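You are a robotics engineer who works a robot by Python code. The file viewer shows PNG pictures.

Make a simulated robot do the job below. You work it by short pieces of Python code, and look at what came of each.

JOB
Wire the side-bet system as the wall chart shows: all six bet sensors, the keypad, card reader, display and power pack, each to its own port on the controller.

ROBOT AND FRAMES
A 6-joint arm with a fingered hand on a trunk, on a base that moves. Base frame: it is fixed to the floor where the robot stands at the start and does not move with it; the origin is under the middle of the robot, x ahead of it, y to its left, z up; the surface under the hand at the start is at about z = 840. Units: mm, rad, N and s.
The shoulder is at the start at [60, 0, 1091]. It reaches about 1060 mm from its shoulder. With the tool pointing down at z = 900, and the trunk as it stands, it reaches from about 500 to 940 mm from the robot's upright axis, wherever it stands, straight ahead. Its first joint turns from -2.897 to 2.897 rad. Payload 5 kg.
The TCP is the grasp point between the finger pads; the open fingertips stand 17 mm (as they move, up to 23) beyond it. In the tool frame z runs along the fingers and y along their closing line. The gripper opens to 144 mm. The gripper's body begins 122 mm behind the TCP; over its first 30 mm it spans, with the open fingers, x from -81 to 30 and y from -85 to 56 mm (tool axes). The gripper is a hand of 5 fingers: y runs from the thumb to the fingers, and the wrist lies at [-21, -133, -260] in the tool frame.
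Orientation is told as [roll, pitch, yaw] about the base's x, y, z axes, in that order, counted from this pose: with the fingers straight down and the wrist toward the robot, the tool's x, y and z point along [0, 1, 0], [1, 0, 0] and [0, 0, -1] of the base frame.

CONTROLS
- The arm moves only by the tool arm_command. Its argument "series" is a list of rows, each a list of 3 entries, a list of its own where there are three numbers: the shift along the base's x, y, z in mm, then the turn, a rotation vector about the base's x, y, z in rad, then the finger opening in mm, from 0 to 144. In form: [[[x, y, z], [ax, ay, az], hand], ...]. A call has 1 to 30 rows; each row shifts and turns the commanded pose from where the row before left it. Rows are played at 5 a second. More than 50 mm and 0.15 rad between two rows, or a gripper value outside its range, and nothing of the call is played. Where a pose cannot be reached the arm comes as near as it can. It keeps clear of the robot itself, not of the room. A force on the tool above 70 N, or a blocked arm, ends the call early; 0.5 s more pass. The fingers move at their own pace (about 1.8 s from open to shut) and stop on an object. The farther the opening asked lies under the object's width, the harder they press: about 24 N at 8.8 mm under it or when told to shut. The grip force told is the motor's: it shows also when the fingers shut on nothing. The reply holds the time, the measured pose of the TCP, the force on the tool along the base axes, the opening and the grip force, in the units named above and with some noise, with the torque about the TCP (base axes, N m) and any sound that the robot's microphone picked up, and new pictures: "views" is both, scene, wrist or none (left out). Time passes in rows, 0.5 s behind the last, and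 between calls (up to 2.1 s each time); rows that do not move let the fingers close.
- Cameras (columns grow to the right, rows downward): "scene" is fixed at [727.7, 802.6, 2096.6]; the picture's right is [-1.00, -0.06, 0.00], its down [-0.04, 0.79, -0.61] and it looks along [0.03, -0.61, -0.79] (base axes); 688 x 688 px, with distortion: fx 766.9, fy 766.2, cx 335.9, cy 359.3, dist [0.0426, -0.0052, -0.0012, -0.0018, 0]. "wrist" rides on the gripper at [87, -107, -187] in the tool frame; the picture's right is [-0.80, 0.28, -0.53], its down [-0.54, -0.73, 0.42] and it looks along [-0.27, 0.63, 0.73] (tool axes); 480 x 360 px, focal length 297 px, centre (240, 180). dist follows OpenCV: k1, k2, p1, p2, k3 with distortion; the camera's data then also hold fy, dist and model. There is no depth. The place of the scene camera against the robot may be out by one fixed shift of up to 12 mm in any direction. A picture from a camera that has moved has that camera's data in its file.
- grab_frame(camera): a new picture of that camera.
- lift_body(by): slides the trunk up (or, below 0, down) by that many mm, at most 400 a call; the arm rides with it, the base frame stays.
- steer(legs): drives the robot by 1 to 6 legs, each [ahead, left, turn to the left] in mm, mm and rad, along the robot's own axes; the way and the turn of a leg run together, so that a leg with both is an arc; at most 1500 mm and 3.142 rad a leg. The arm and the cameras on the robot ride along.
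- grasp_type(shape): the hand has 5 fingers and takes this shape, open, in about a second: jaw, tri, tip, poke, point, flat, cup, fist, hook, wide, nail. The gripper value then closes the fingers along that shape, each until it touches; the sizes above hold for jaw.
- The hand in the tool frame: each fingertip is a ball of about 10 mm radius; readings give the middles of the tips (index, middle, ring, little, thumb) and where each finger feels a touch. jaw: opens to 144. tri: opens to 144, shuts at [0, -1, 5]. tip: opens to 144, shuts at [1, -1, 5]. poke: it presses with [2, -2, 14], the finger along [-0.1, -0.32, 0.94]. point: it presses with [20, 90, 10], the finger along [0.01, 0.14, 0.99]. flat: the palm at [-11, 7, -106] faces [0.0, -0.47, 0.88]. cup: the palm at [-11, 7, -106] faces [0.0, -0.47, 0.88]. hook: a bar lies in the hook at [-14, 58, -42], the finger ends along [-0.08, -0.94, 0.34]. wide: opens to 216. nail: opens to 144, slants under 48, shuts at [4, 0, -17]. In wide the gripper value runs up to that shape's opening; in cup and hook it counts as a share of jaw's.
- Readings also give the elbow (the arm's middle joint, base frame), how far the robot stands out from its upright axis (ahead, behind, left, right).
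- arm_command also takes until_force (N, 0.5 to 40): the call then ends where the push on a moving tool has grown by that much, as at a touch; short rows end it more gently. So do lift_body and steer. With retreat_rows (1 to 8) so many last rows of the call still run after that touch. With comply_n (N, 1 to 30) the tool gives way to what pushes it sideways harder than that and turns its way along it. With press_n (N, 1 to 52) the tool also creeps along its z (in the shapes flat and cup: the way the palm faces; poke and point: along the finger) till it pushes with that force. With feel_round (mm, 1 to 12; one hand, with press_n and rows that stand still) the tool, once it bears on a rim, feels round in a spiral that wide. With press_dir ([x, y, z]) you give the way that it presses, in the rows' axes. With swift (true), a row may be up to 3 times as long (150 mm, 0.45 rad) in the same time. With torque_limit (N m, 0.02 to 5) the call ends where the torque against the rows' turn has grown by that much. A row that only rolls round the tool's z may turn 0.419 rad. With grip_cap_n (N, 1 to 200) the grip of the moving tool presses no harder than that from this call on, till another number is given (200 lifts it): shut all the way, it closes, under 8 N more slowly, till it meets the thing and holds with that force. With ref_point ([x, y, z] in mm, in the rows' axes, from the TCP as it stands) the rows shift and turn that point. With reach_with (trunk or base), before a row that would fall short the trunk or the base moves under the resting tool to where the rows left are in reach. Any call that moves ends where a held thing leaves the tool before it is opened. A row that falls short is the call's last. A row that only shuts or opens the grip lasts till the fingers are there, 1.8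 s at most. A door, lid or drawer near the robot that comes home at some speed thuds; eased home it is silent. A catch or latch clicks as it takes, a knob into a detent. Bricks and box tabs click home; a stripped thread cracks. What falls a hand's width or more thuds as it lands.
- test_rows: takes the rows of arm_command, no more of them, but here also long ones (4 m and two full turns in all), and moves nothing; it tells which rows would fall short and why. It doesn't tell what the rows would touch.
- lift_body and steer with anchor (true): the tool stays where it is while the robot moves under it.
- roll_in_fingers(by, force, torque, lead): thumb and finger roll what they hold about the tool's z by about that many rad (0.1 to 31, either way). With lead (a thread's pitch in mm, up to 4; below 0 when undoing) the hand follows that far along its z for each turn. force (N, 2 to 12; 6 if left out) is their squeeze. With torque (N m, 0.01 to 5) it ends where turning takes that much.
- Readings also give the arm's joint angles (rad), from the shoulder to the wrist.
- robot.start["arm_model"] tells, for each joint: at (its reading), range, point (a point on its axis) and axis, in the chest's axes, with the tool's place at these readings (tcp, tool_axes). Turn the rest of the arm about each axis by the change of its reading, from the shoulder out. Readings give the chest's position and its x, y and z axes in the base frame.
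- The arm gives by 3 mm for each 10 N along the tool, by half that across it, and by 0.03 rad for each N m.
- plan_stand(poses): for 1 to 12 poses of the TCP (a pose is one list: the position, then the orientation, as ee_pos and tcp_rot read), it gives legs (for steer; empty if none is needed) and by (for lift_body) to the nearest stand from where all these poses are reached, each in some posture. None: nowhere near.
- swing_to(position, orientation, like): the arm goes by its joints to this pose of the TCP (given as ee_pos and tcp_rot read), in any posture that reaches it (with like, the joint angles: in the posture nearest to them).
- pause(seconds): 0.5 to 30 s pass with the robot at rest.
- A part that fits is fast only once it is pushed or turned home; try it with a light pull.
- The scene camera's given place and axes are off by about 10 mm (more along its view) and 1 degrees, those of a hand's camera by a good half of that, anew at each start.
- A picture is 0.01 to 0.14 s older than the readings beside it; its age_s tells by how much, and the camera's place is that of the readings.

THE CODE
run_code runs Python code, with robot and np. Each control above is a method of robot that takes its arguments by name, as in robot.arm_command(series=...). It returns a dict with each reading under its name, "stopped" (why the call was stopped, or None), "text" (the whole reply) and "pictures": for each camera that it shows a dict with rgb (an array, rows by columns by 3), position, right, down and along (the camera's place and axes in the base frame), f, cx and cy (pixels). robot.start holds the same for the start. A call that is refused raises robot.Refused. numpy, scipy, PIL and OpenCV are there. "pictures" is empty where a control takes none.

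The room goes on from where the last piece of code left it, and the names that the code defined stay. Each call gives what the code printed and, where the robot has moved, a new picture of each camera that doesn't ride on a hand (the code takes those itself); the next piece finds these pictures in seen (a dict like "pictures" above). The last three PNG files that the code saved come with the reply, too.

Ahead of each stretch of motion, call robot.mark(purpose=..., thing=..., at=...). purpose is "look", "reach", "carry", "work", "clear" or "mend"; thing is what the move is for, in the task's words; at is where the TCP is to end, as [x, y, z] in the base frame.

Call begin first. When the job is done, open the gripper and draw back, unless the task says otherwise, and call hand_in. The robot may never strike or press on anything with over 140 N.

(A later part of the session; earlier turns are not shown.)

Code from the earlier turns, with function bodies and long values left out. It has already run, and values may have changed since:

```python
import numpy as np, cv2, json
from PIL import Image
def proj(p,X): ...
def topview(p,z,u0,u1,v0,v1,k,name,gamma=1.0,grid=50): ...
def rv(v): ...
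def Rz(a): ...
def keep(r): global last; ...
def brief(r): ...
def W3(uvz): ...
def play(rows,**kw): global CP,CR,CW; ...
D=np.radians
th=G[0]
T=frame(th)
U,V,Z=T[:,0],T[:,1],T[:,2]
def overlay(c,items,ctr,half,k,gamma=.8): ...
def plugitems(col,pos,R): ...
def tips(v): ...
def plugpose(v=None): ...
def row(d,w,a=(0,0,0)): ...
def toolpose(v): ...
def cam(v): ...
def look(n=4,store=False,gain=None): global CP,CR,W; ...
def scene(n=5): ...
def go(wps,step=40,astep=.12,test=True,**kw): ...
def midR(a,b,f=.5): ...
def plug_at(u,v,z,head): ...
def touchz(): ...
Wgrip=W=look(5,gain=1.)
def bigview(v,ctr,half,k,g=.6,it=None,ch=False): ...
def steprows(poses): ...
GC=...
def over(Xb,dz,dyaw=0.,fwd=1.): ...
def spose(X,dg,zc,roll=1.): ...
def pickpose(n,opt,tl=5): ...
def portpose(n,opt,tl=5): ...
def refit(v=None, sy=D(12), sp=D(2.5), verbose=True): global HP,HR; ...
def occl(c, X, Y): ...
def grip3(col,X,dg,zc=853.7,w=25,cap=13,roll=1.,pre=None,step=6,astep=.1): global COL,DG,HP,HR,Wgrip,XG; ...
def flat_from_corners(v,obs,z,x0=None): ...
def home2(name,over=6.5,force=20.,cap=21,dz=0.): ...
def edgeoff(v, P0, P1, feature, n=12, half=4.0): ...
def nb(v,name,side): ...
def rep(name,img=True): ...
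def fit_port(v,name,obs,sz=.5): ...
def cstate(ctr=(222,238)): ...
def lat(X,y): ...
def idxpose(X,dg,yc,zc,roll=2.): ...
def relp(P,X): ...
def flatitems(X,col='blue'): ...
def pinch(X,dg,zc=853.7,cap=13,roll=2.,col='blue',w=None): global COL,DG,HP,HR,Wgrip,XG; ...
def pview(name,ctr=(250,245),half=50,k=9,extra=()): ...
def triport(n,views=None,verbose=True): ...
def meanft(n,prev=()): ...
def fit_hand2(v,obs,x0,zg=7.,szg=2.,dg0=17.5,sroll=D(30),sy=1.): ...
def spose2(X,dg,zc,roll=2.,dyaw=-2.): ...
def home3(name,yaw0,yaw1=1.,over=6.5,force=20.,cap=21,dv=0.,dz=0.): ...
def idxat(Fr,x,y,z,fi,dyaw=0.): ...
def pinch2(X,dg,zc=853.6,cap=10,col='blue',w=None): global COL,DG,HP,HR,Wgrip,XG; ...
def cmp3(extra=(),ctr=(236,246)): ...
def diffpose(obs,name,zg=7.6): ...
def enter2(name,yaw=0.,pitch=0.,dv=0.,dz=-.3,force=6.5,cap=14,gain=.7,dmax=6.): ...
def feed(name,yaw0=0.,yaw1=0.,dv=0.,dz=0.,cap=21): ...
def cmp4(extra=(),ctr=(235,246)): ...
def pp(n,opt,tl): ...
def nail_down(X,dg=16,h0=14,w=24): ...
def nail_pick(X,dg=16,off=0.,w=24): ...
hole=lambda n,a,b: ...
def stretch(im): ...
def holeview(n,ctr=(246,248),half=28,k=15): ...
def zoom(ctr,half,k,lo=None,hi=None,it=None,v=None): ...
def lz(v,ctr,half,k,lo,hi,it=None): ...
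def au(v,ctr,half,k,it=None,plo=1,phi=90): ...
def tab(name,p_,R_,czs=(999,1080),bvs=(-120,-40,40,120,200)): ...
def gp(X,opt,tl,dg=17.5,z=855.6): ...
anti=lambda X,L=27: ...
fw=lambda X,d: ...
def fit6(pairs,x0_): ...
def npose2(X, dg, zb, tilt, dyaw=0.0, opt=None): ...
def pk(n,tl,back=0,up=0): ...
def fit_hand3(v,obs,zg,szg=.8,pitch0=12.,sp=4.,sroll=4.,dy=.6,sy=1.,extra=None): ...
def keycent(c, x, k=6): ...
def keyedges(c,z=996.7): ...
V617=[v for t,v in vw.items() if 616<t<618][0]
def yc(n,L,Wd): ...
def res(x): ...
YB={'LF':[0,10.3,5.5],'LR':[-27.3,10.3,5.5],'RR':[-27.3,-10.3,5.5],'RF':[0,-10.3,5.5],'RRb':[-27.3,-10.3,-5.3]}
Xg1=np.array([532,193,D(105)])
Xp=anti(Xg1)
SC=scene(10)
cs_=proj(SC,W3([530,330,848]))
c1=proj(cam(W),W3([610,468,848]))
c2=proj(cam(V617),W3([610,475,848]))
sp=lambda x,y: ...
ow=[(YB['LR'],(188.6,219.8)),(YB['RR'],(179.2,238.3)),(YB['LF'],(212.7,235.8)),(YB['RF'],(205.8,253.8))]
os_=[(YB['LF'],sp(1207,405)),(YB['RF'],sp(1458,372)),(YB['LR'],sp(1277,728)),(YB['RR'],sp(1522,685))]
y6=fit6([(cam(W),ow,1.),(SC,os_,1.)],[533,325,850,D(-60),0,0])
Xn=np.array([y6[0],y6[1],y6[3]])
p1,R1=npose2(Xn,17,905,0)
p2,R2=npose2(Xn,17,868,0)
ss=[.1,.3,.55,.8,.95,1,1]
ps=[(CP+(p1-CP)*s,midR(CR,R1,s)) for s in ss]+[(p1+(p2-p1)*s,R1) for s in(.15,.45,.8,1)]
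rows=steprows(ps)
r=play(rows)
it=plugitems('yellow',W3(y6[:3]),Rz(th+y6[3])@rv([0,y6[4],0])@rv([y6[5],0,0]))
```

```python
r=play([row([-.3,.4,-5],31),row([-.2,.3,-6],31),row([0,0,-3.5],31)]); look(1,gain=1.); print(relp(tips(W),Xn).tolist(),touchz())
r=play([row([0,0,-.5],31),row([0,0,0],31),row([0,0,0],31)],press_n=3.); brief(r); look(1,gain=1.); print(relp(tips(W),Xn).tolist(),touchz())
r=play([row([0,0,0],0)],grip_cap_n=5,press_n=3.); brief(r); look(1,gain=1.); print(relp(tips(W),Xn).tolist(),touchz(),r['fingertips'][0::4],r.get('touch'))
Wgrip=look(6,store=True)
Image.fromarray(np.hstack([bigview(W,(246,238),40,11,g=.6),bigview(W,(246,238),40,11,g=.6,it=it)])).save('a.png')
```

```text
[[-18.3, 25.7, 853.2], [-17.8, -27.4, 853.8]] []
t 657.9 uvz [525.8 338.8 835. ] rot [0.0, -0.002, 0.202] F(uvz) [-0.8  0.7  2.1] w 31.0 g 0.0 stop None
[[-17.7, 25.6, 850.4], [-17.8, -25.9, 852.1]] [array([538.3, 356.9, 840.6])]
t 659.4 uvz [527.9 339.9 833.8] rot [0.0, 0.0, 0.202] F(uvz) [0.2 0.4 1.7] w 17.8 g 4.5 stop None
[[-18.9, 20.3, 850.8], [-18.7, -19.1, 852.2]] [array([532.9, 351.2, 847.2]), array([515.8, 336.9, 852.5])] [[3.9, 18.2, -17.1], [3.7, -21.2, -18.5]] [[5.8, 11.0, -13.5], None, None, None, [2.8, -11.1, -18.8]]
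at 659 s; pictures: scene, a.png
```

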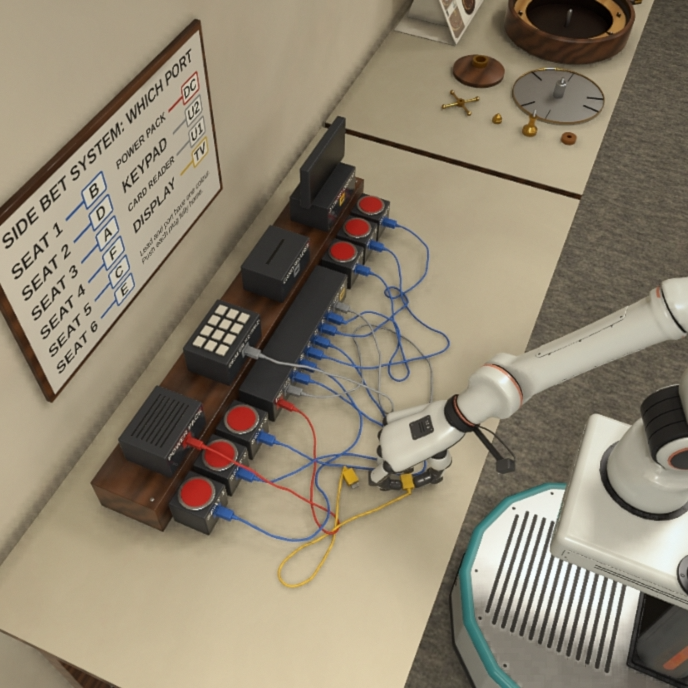

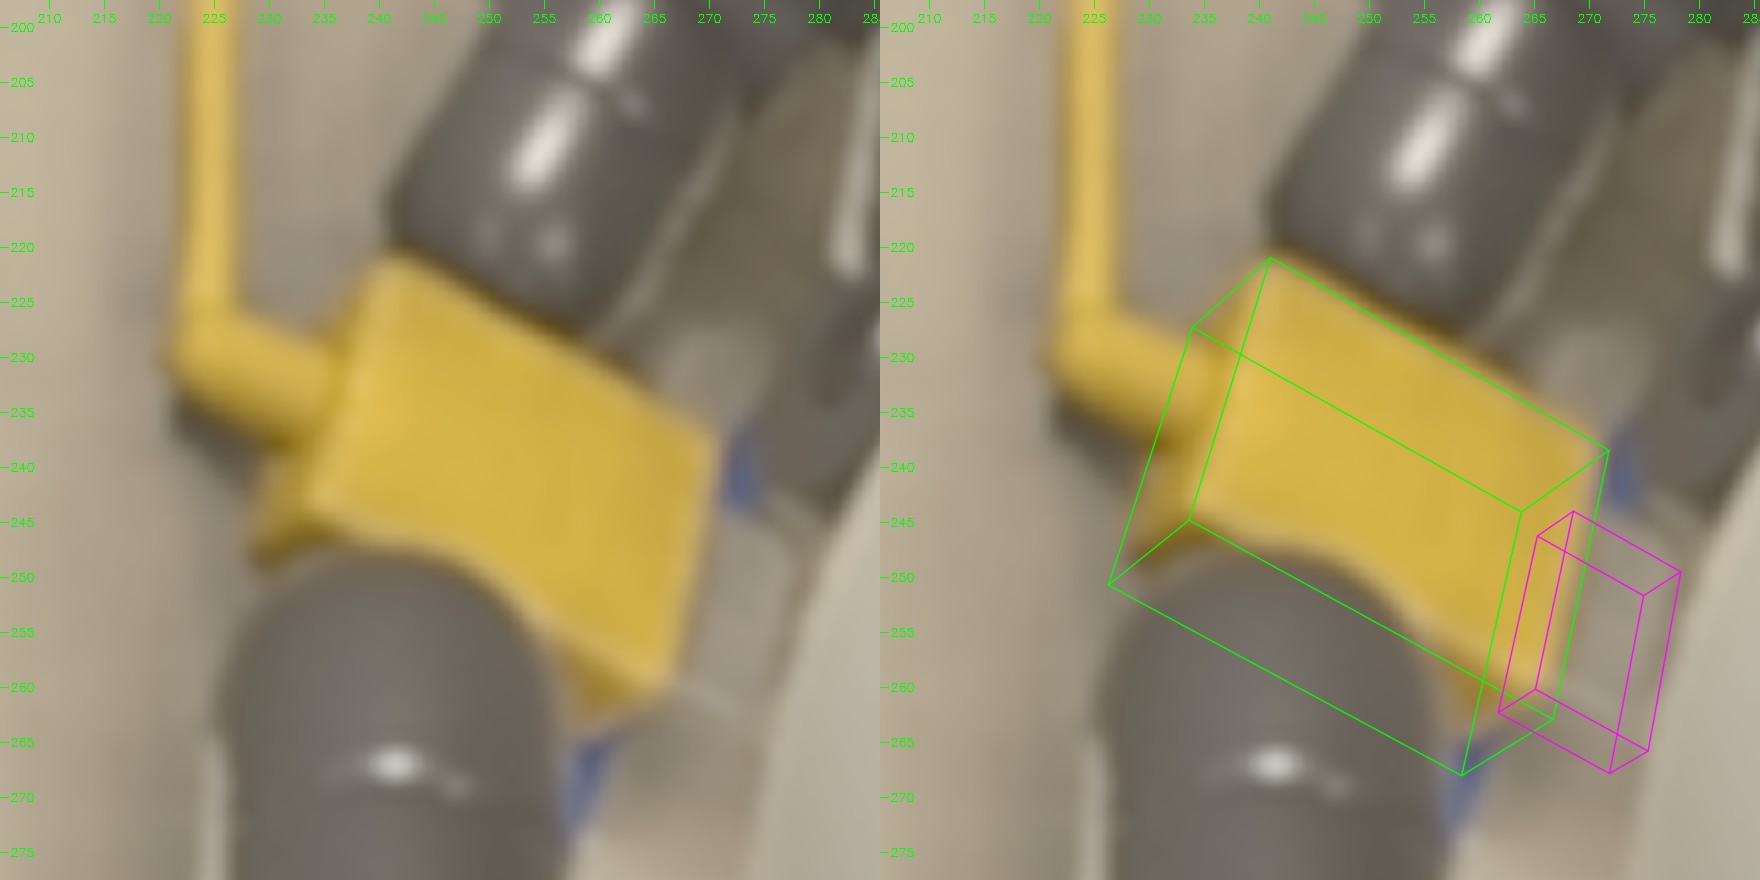

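```python
COL='yellow'; DG=18.5
p,R=toolpose(W); HP=R.T@(W3(y6[:3])-p); HR=R.T@Rz(th+y6[3])@rv([0,y6[4],0])@rv([y6[5],0,0]); print(HP.round(1))
obs=[(YB['LR'],(241.3,220.3)),(YB['RR'],(233.3,244.6)),(YB['LF'],(271.2,237.0)),(YB['RF'],(266.3,261.2))]
HP,HR=fit_hand3(W,obs,3.0,pitch0=-5,sp=2,sroll=5,dy=0)
robot.mark(purpose='carry',thing='display lead, near plug',at=plug_at(Xp[0],Xp[1],854,np.degrees(Xp[2]))[0].tolist())
r=play([row([0,0,5],0),row([0,0,9],0)],grip_cap_n=10)
pe,Re=plug_at(Xp[0]+3,Xp[1]-12,884,np.degrees(Xp[2]))
r=go([(CP+Z*22-V*12,CR,0),(W3([530,260,885]),midR(CR,Re,.55),0),(pe,Re,0)],28,grip_cap_n=10)
look(1,gain=1.); look(8,store=True); SC=scene(6)
print(last['fingertips'][0::4],last.get('touch'))
p,R=toolpose(W)
it=plugitems(COL,p+R@HP,R@HR)+flatitems(Xg1,'grey')
Image.fromarray(W['rgb'].astype(np.uint8)).resize((960,720),Image.LANCZOS).save('b.png')
Image.fromarray(np.hstack([bigview(W,(228,245),54,8,g=.6),bigview(W,(228,245),54,8,g=.6,it=it)])).save('a.png')
```

```text
[-15.   -2.2 -15.1]
HP [-14.   -1.4 -15.7] yaw,pitch,roll [ 1.6 -4.4 -2.1] +- [0.8 1.2 1.6] [0.4 0.5 0.7] tip [-23.   -1.1 -16.4] res [-0.9 -0.6  0.4 -0.2  0.6 -0.3  0.1  1.  -0.4  0.6  0.3 -0.4]
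t 662.6 uvz [538.4 168.7 869.2] rot [0.08, -0.03, -0.122] F(uvz) [-0.5  0.9 -0.3] w 15.7 g 9.9 stop None
[[4.4, 17.4, -15.7], [3.3, -19.9, -18.2]] [[4.4, 9.9, -17.0], None, None, None, [2.5, -11.3, -17.3]]
at 663 s; pictures: scene, b.png, a.png
```

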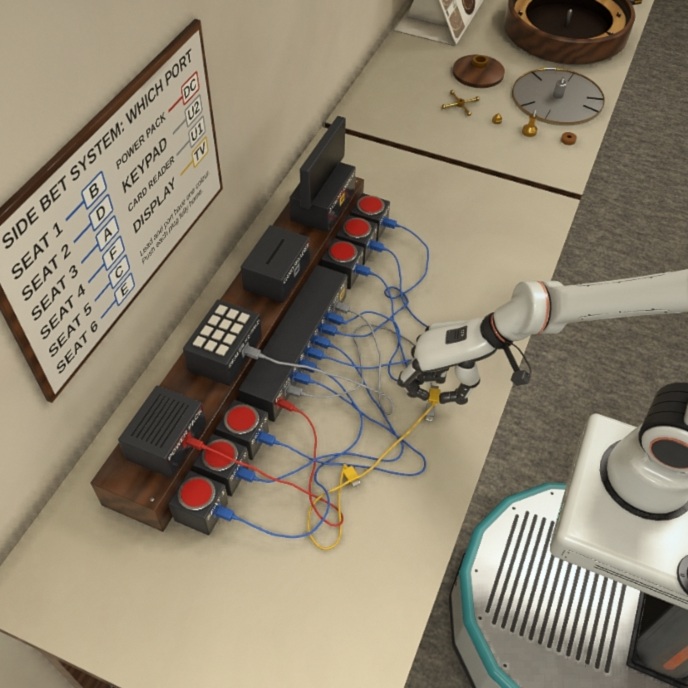

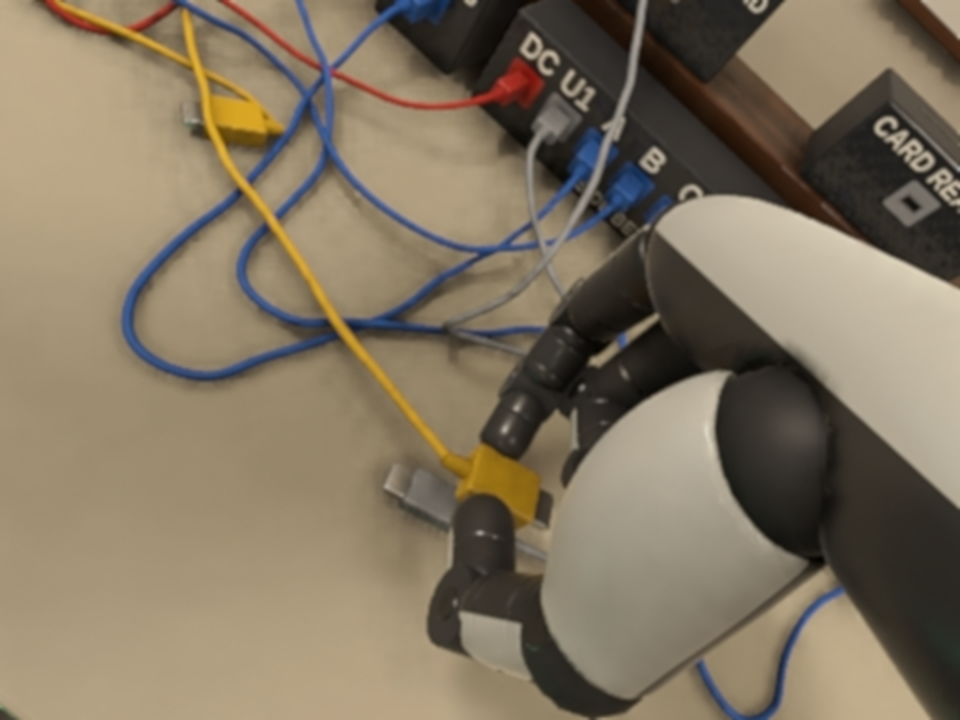

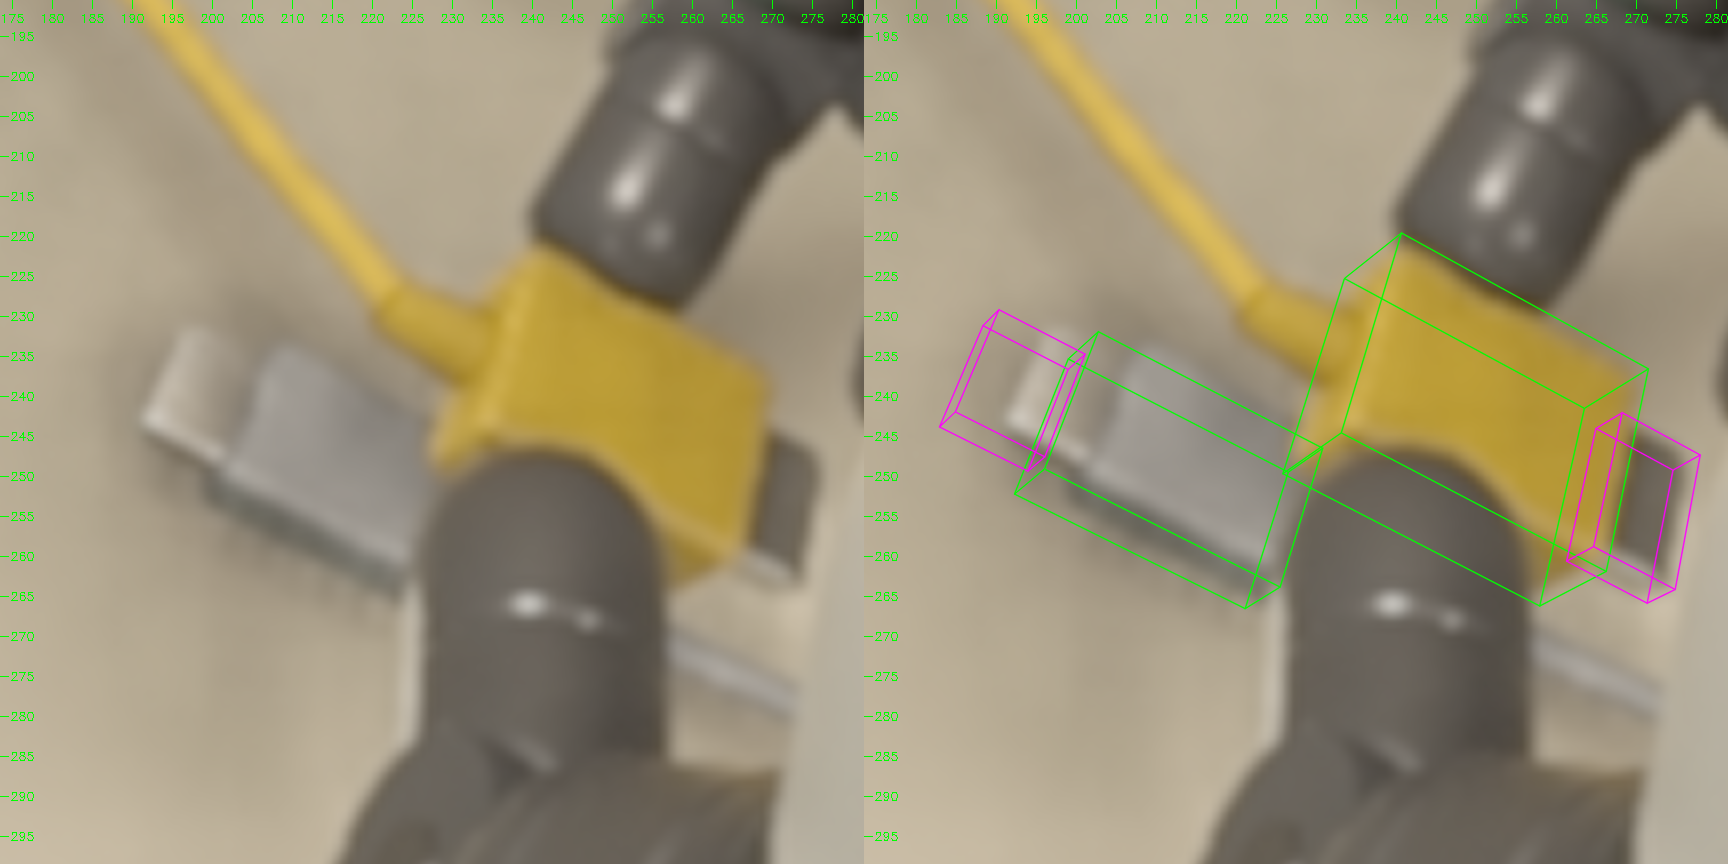

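```python
SC=scene(10)
ob=[(GC['FF'],(207.6,232.6)),(GC['NF'],(201.3,249.3)),(GC['tN'],(191.0,243.2)),(GC['tF'],(196.6,230.6))]
Xg1,f_=flat_from_corners(W,ob,844,Xg1); print(Xg1[:2].round(1),np.degrees(Xg1[2]).round(1),f_.round(1))
Image.fromarray(overlay(SC,[],(335,505),55,10,.8)).save('c.png')
topview(SC,845,420,800,100,620,2.8,'a.png',grid=50);
```

```text
[534.7 189.1] 105.3 [ 0.3  0.5  0.5  0.2 -0.1 -0.5 -0.7 -0.2]
at 663 s; pictures: c.png, a.png
```

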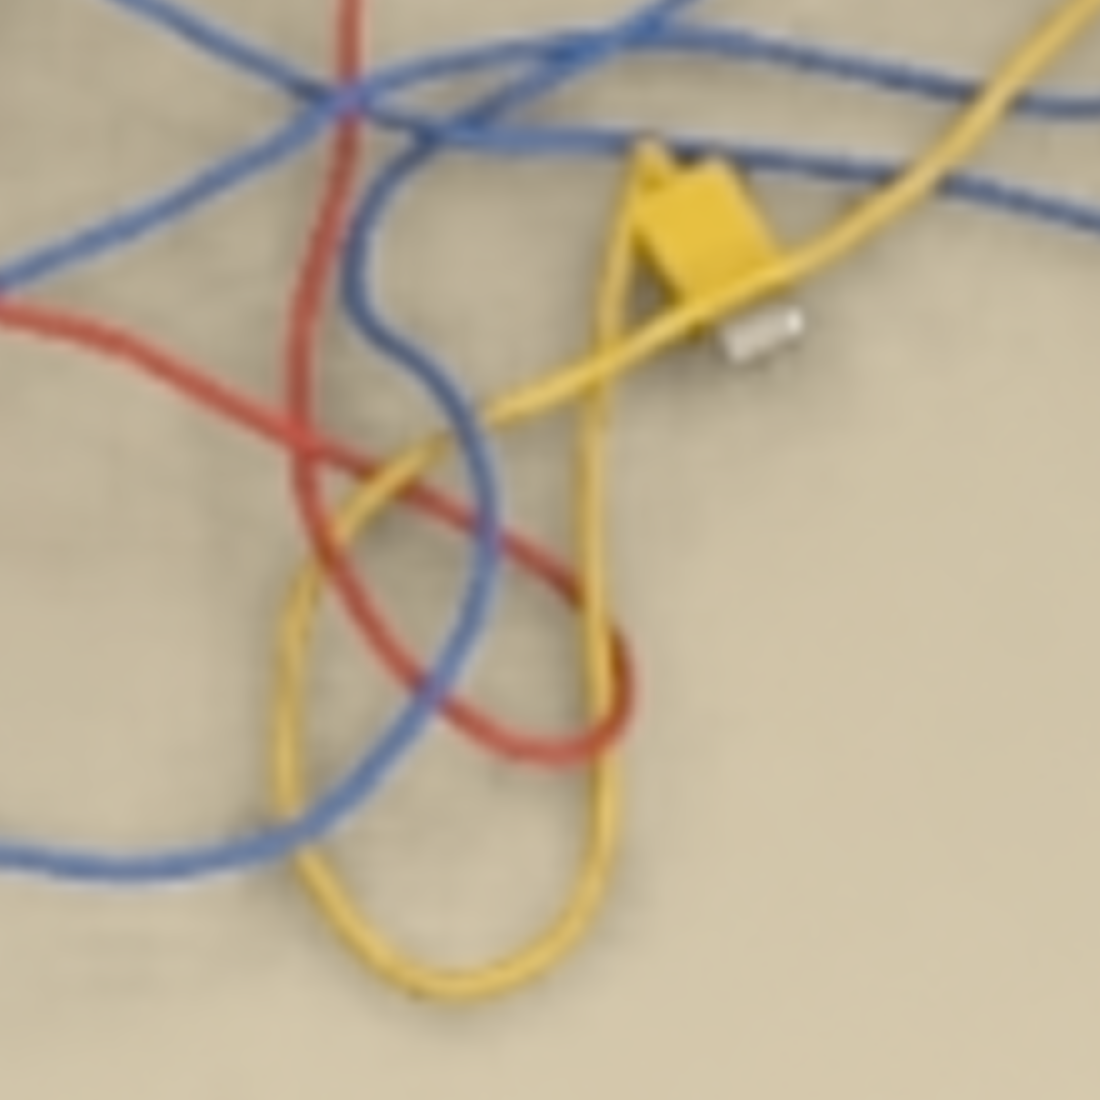

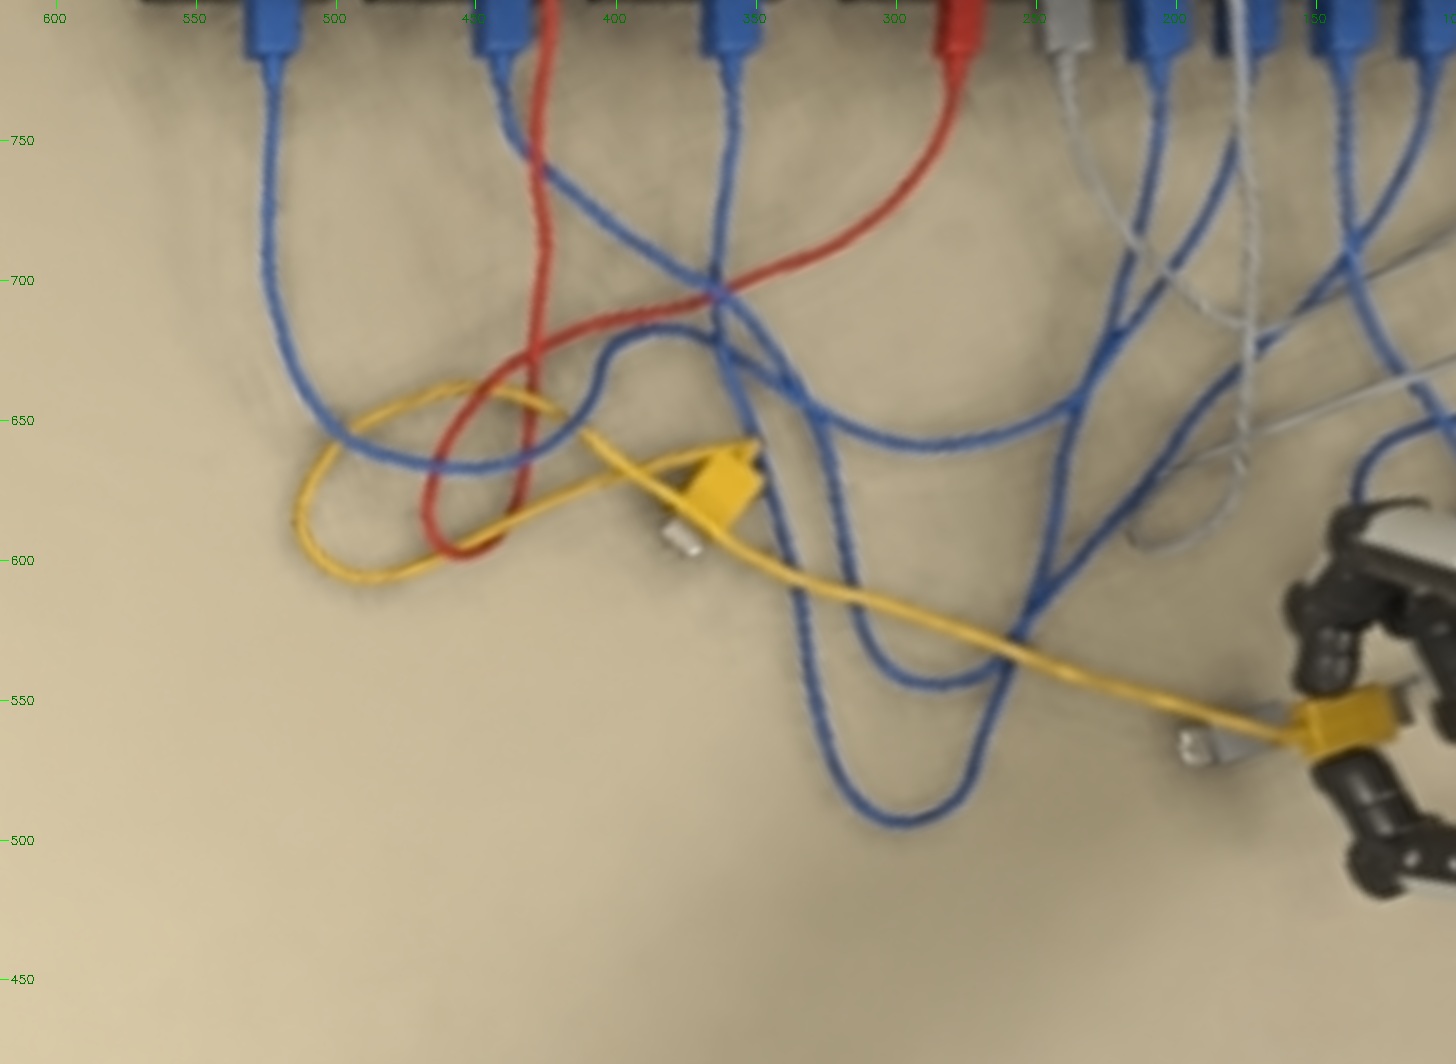

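```python
obs=[(YB['LR'],(241.0,220.6)),(YB['RR'],(233.4,245.0)),(YB['LF'],(270.2,237.8)),(YB['RF'],(265.8,261.8))]
HP,HR=fit_hand3(W,obs,3.0,pitch0=-2,sp=3,sroll=5,dy=0)
Xp=fw(anti(Xg1),2.0); hd=np.degrees(Xp[2])
pe,Re=plug_at(Xp[0],Xp[1],862,hd)
r=go([(CP-V*24-U*4,CR,0),(pe+Z*8-V*14,Re,0),(pe,Re,0)],14,grip_cap_n=10)
look(1,gain=1.); look(8)
print(last['fingertips'][0::4],last.get('touch'),(plugpose(W)[0]@T).round(1),Xp[:2].round(1))
p,R=toolpose(W)
it=plugitems(COL,p+R@HP,R@HR)+flatitems(Xg1,'grey')
SC=scene(8)
Image.fromarray(np.hstack([bigview(W,(242,243),44,10,g=.6),bigview(W,(242,243),44,10,g=.6,it=it)])).save('a.png')
Image.fromarray(overlay(SC,it,proj(SC,W3([538,180,850])),24,16,.8)).save('c.png')
```

```text
HP [-14.1  -1.3 -14.2] yaw,pitch,roll [ 1.9 -2.1 -2.8] +- [0.8 1.3 1.6] [0.4 0.5 0.7] tip [-23.1  -1.  -14.5] res [-0.6 -0.4  0.6 -0.3  0.6 -0.6 -0.3  0.9 -0.7  0.6 -0.  -0.6]
t 664.3 uvz [542.2 176.6 848.5] rot [0.043, -0.047, -0.12] F(uvz) [0.4 0.5 0.4] w 15.7 g 10.3 stop None
[[4.4, 17.4, -15.7], [3.3, -19.9, -18.2]] [[4.0, 9.8, -17.4], None, None, None, [2.8, -11.2, -17.6]] [543.5 161.6 862.7] [542.4 161.2]
at 664 s; pictures: scene, a.png, c.png
```

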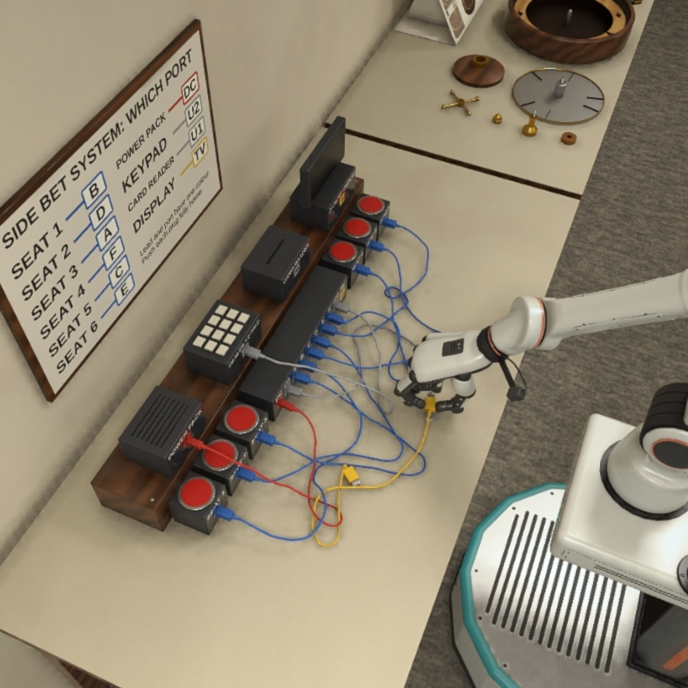

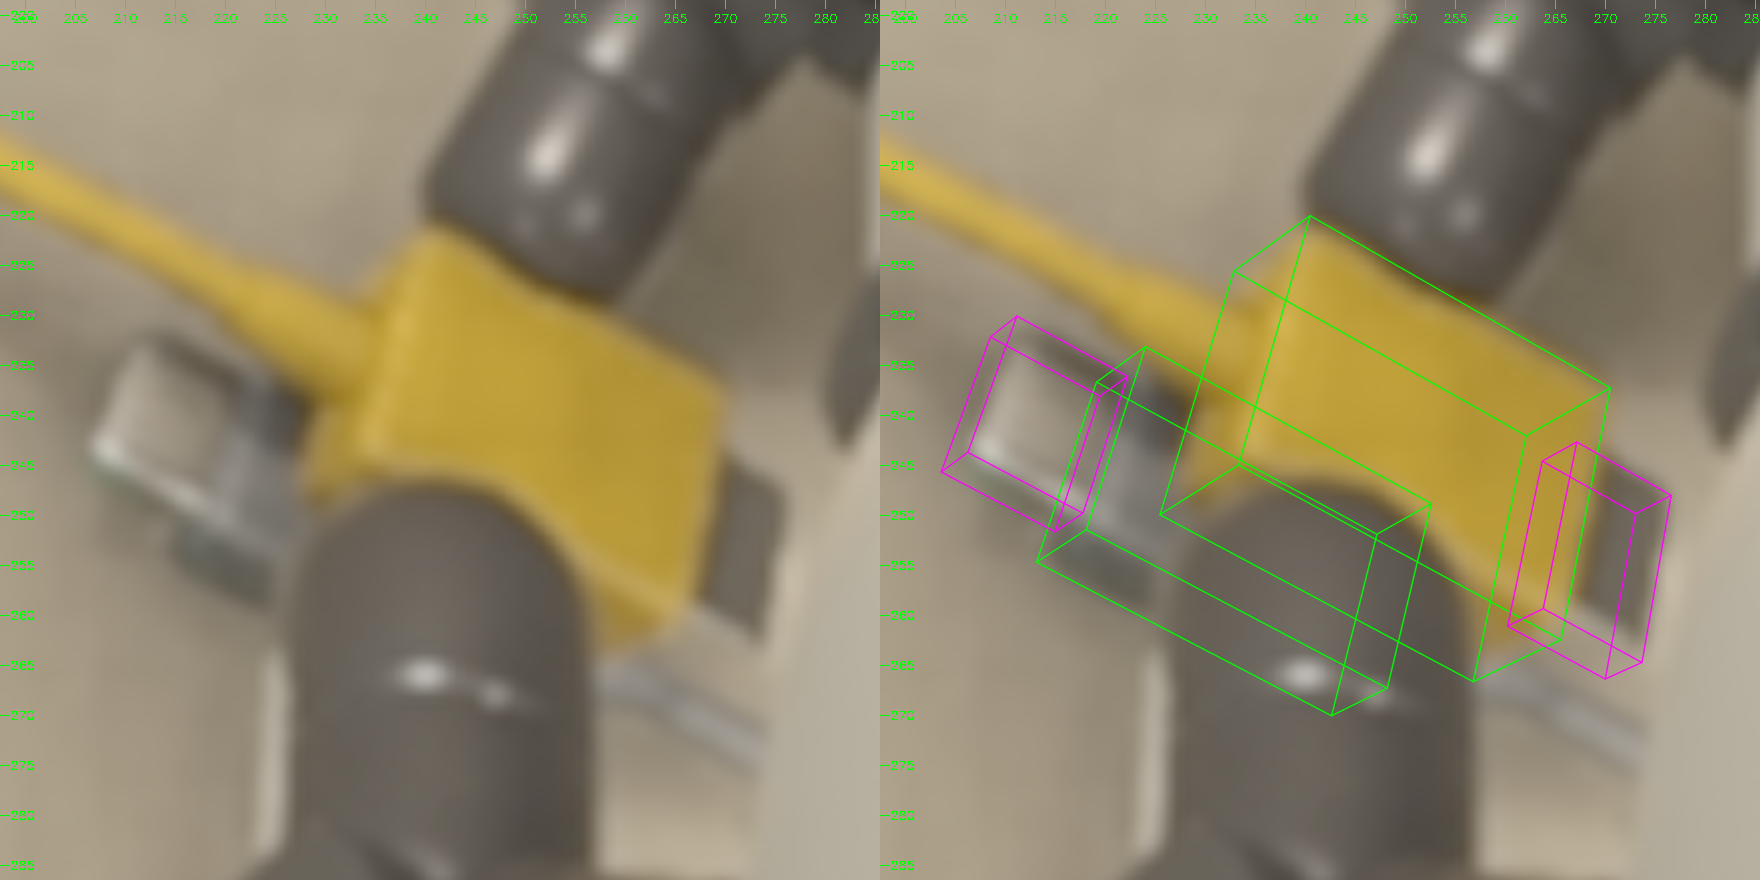

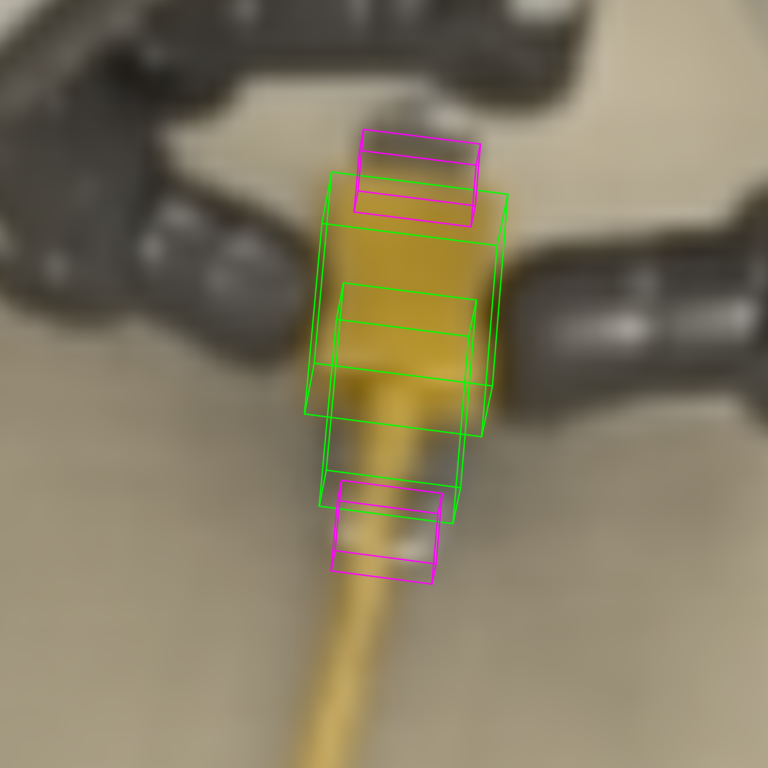

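```python
r=play([row([-.6,0,-4],0),row([0,0,-3],0),row([0,0,-2],0),row([0,0,-2],0),row([0,0,-2],0),row([0,0,-2],0)],until_force=2,grip_cap_n=8); brief(r)
look(1,gain=1.); Wd=look(6); print((plugpose(W)[0]@T).round(1),last['fingertips'][0::4],touchz())
if plugpose(W)[0][2]<855.5:
    robot.mark(purpose='clear',thing='display lead, near plug',at=(CP+Z*45).tolist())
    r=play([row([0,0,0],34)]); brief(r); look(1); look(6)
print(last['fingertips'][0::4],touchz())
p,R=toolpose(W)
it=plugitems(COL,p+R@HP,R@HR)
Image.fromarray(np.hstack([bigview(Wd,(246,243),40,11,g=.6),bigview(W,(246,243),40,11,g=.6,it=it)])).save('a.png')
```

```text
t 665.5 uvz [543.4 176.4 843.8] rot [0.042, -0.048, -0.119] F(uvz) [0.4 0.  1.4] w 16.3 g 8.5 stop stopped in row 3: the force on the tool changed by as much as was asked; the commanded pose now lies on the row's line, as far along as the tool got
[544.7 161.6 857.1] [[4.4, 17.4, -15.7], [3.3, -19.9, -18.2]] [array([550.5, 181.3, 861.9]), array([529.7, 174.9, 859.1])]
[[4.4, 17.4, -15.7], [3.3, -19.9, -18.2]] [array([550.5, 181.3, 861.9]), array([529.7, 174.9, 859.1])]
at 666 s; pictures: scene, a.png
```

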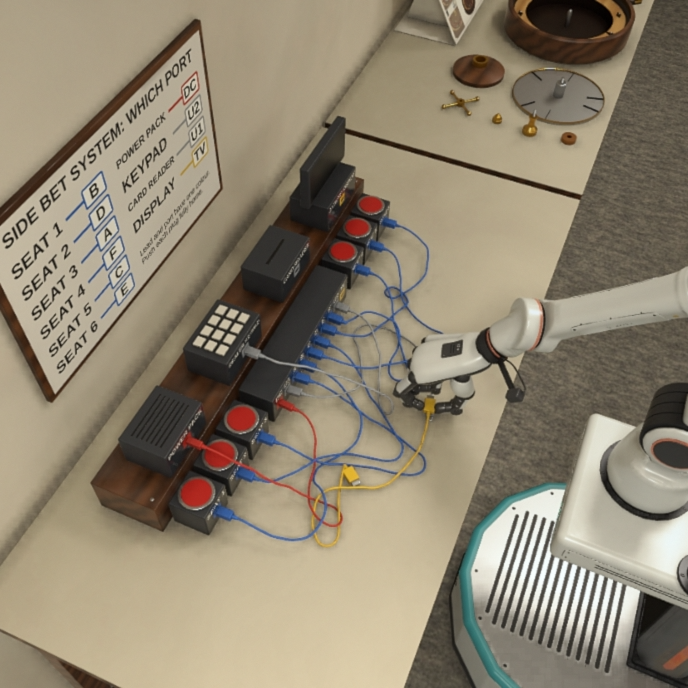

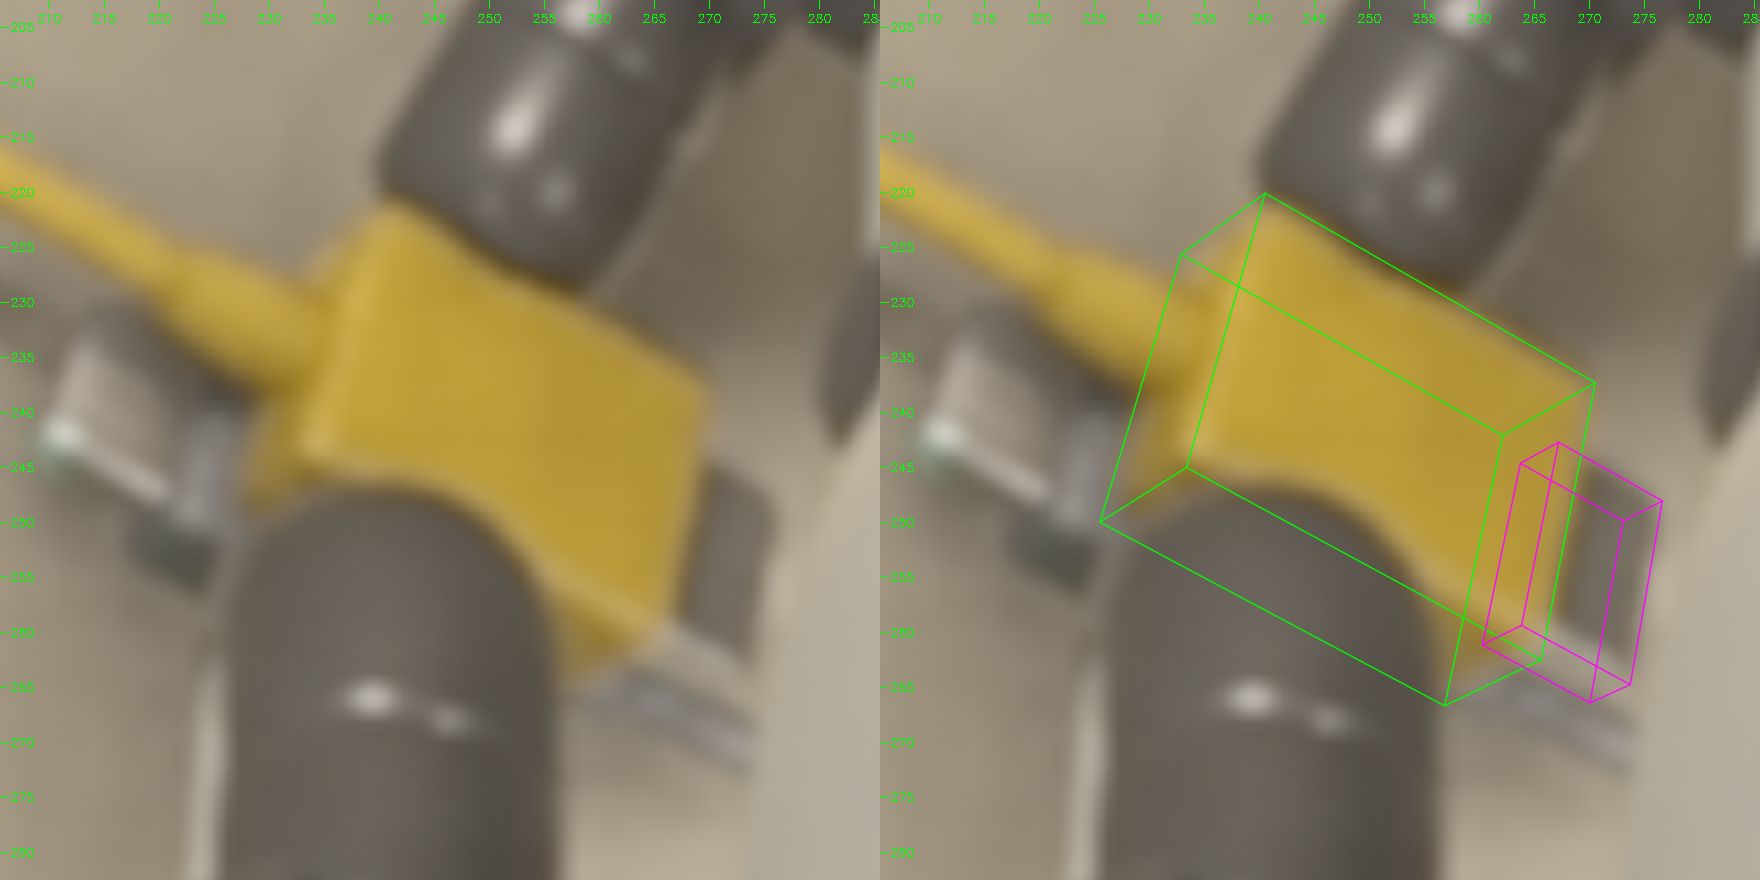

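```python
r=play([row([-.8,0,-1.5],0),row([0,0,-1.5],0),row([0,0,-1.5],0),row([0,0,-1.5],0)],until_force=3,grip_cap_n=8); brief(r)
look(1,gain=1.); look(6); print((plugpose(W)[0]@T).round(1),last['fingertips'][0::4],touchz())
p,R=toolpose(W)
it=plugitems(COL,p+R@HP,R@HR)+flatitems(Xg1,'grey')
Image.fromarray(np.hstack([bigview(W,(246,243),40,11,g=.6),bigview(W,(246,243),40,11,g=.6,it=it)])).save('a.png')
```

```text
t 666.6 uvz [542.2 176.6 843.2] rot [0.042, -0.049, -0.121] F(uvz) [-0.3 -0.2  3. ] w 16.4 g 8.0 stop stopped in row 3: the force on the tool changed by as much as was asked; the commanded pose now lies on the row's line, as far along as the tool got
[543.5 160.7 856.8] [[4.4, 17.4, -15.7], [2.9, -20.3, -19.6]] [array([550.5, 180.7, 861.9]), array([529.3, 173.8, 858.3])]
at 667 s; pictures: scene, a.png
```

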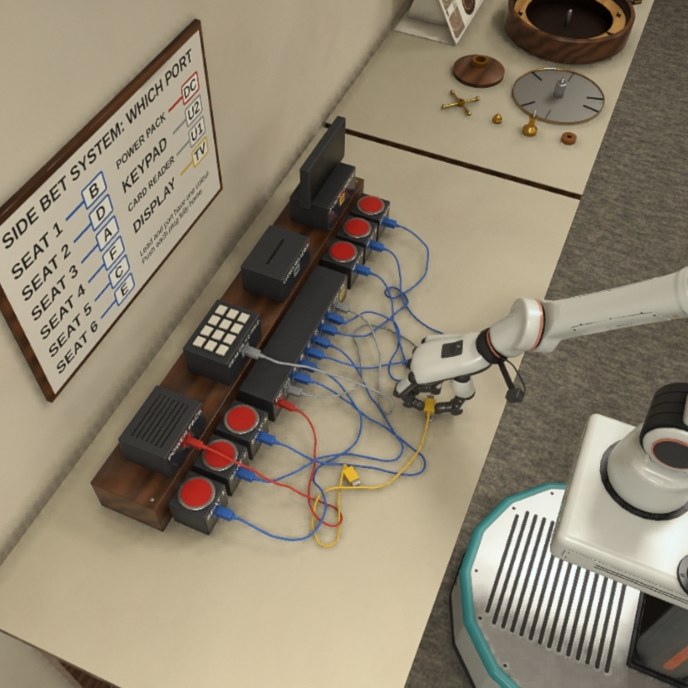

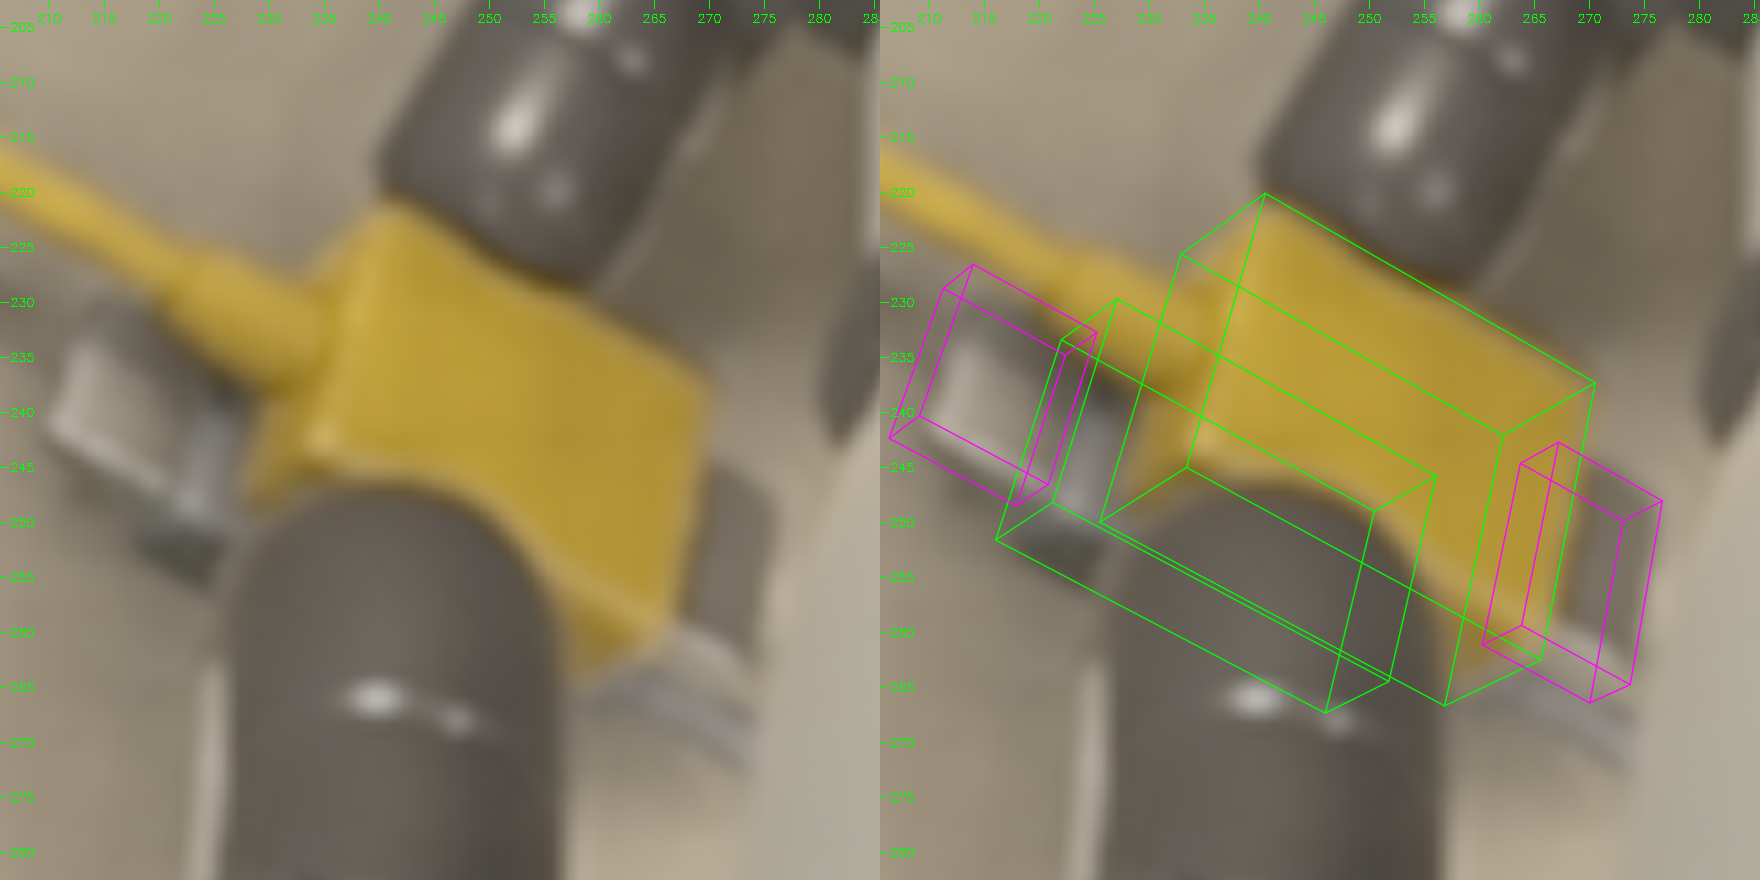

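```python
robot.mark(purpose='clear',thing='display lead, near plug',at=(CP+Z*45).tolist())
Wd=W
r=play([row([0,0,.6],36)]); brief(r); look(1,gain=1.); look(6)
print(last['fingertips'][0::4],touchz())
p,R=toolpose(W)
it=plugitems(COL,p+R@HP,R@HR)
Image.fromarray(np.hstack([bigview(Wd,(246,243),40,11,g=.6),bigview(W,(246,243),40,11,g=.6,it=it)])).save('a.png')
```

```text
t 668.3 uvz [541.8 177.  843.3] rot [0.043, -0.05, -0.12] F(uvz) [ 0.4  0.3 -0.4] w 35.8 g 0.1 stop None
[[2.5, 27.9, -16.2], [2.8, -28.9, -17.3]] []
at 668 s; pictures: scene, a.png
```

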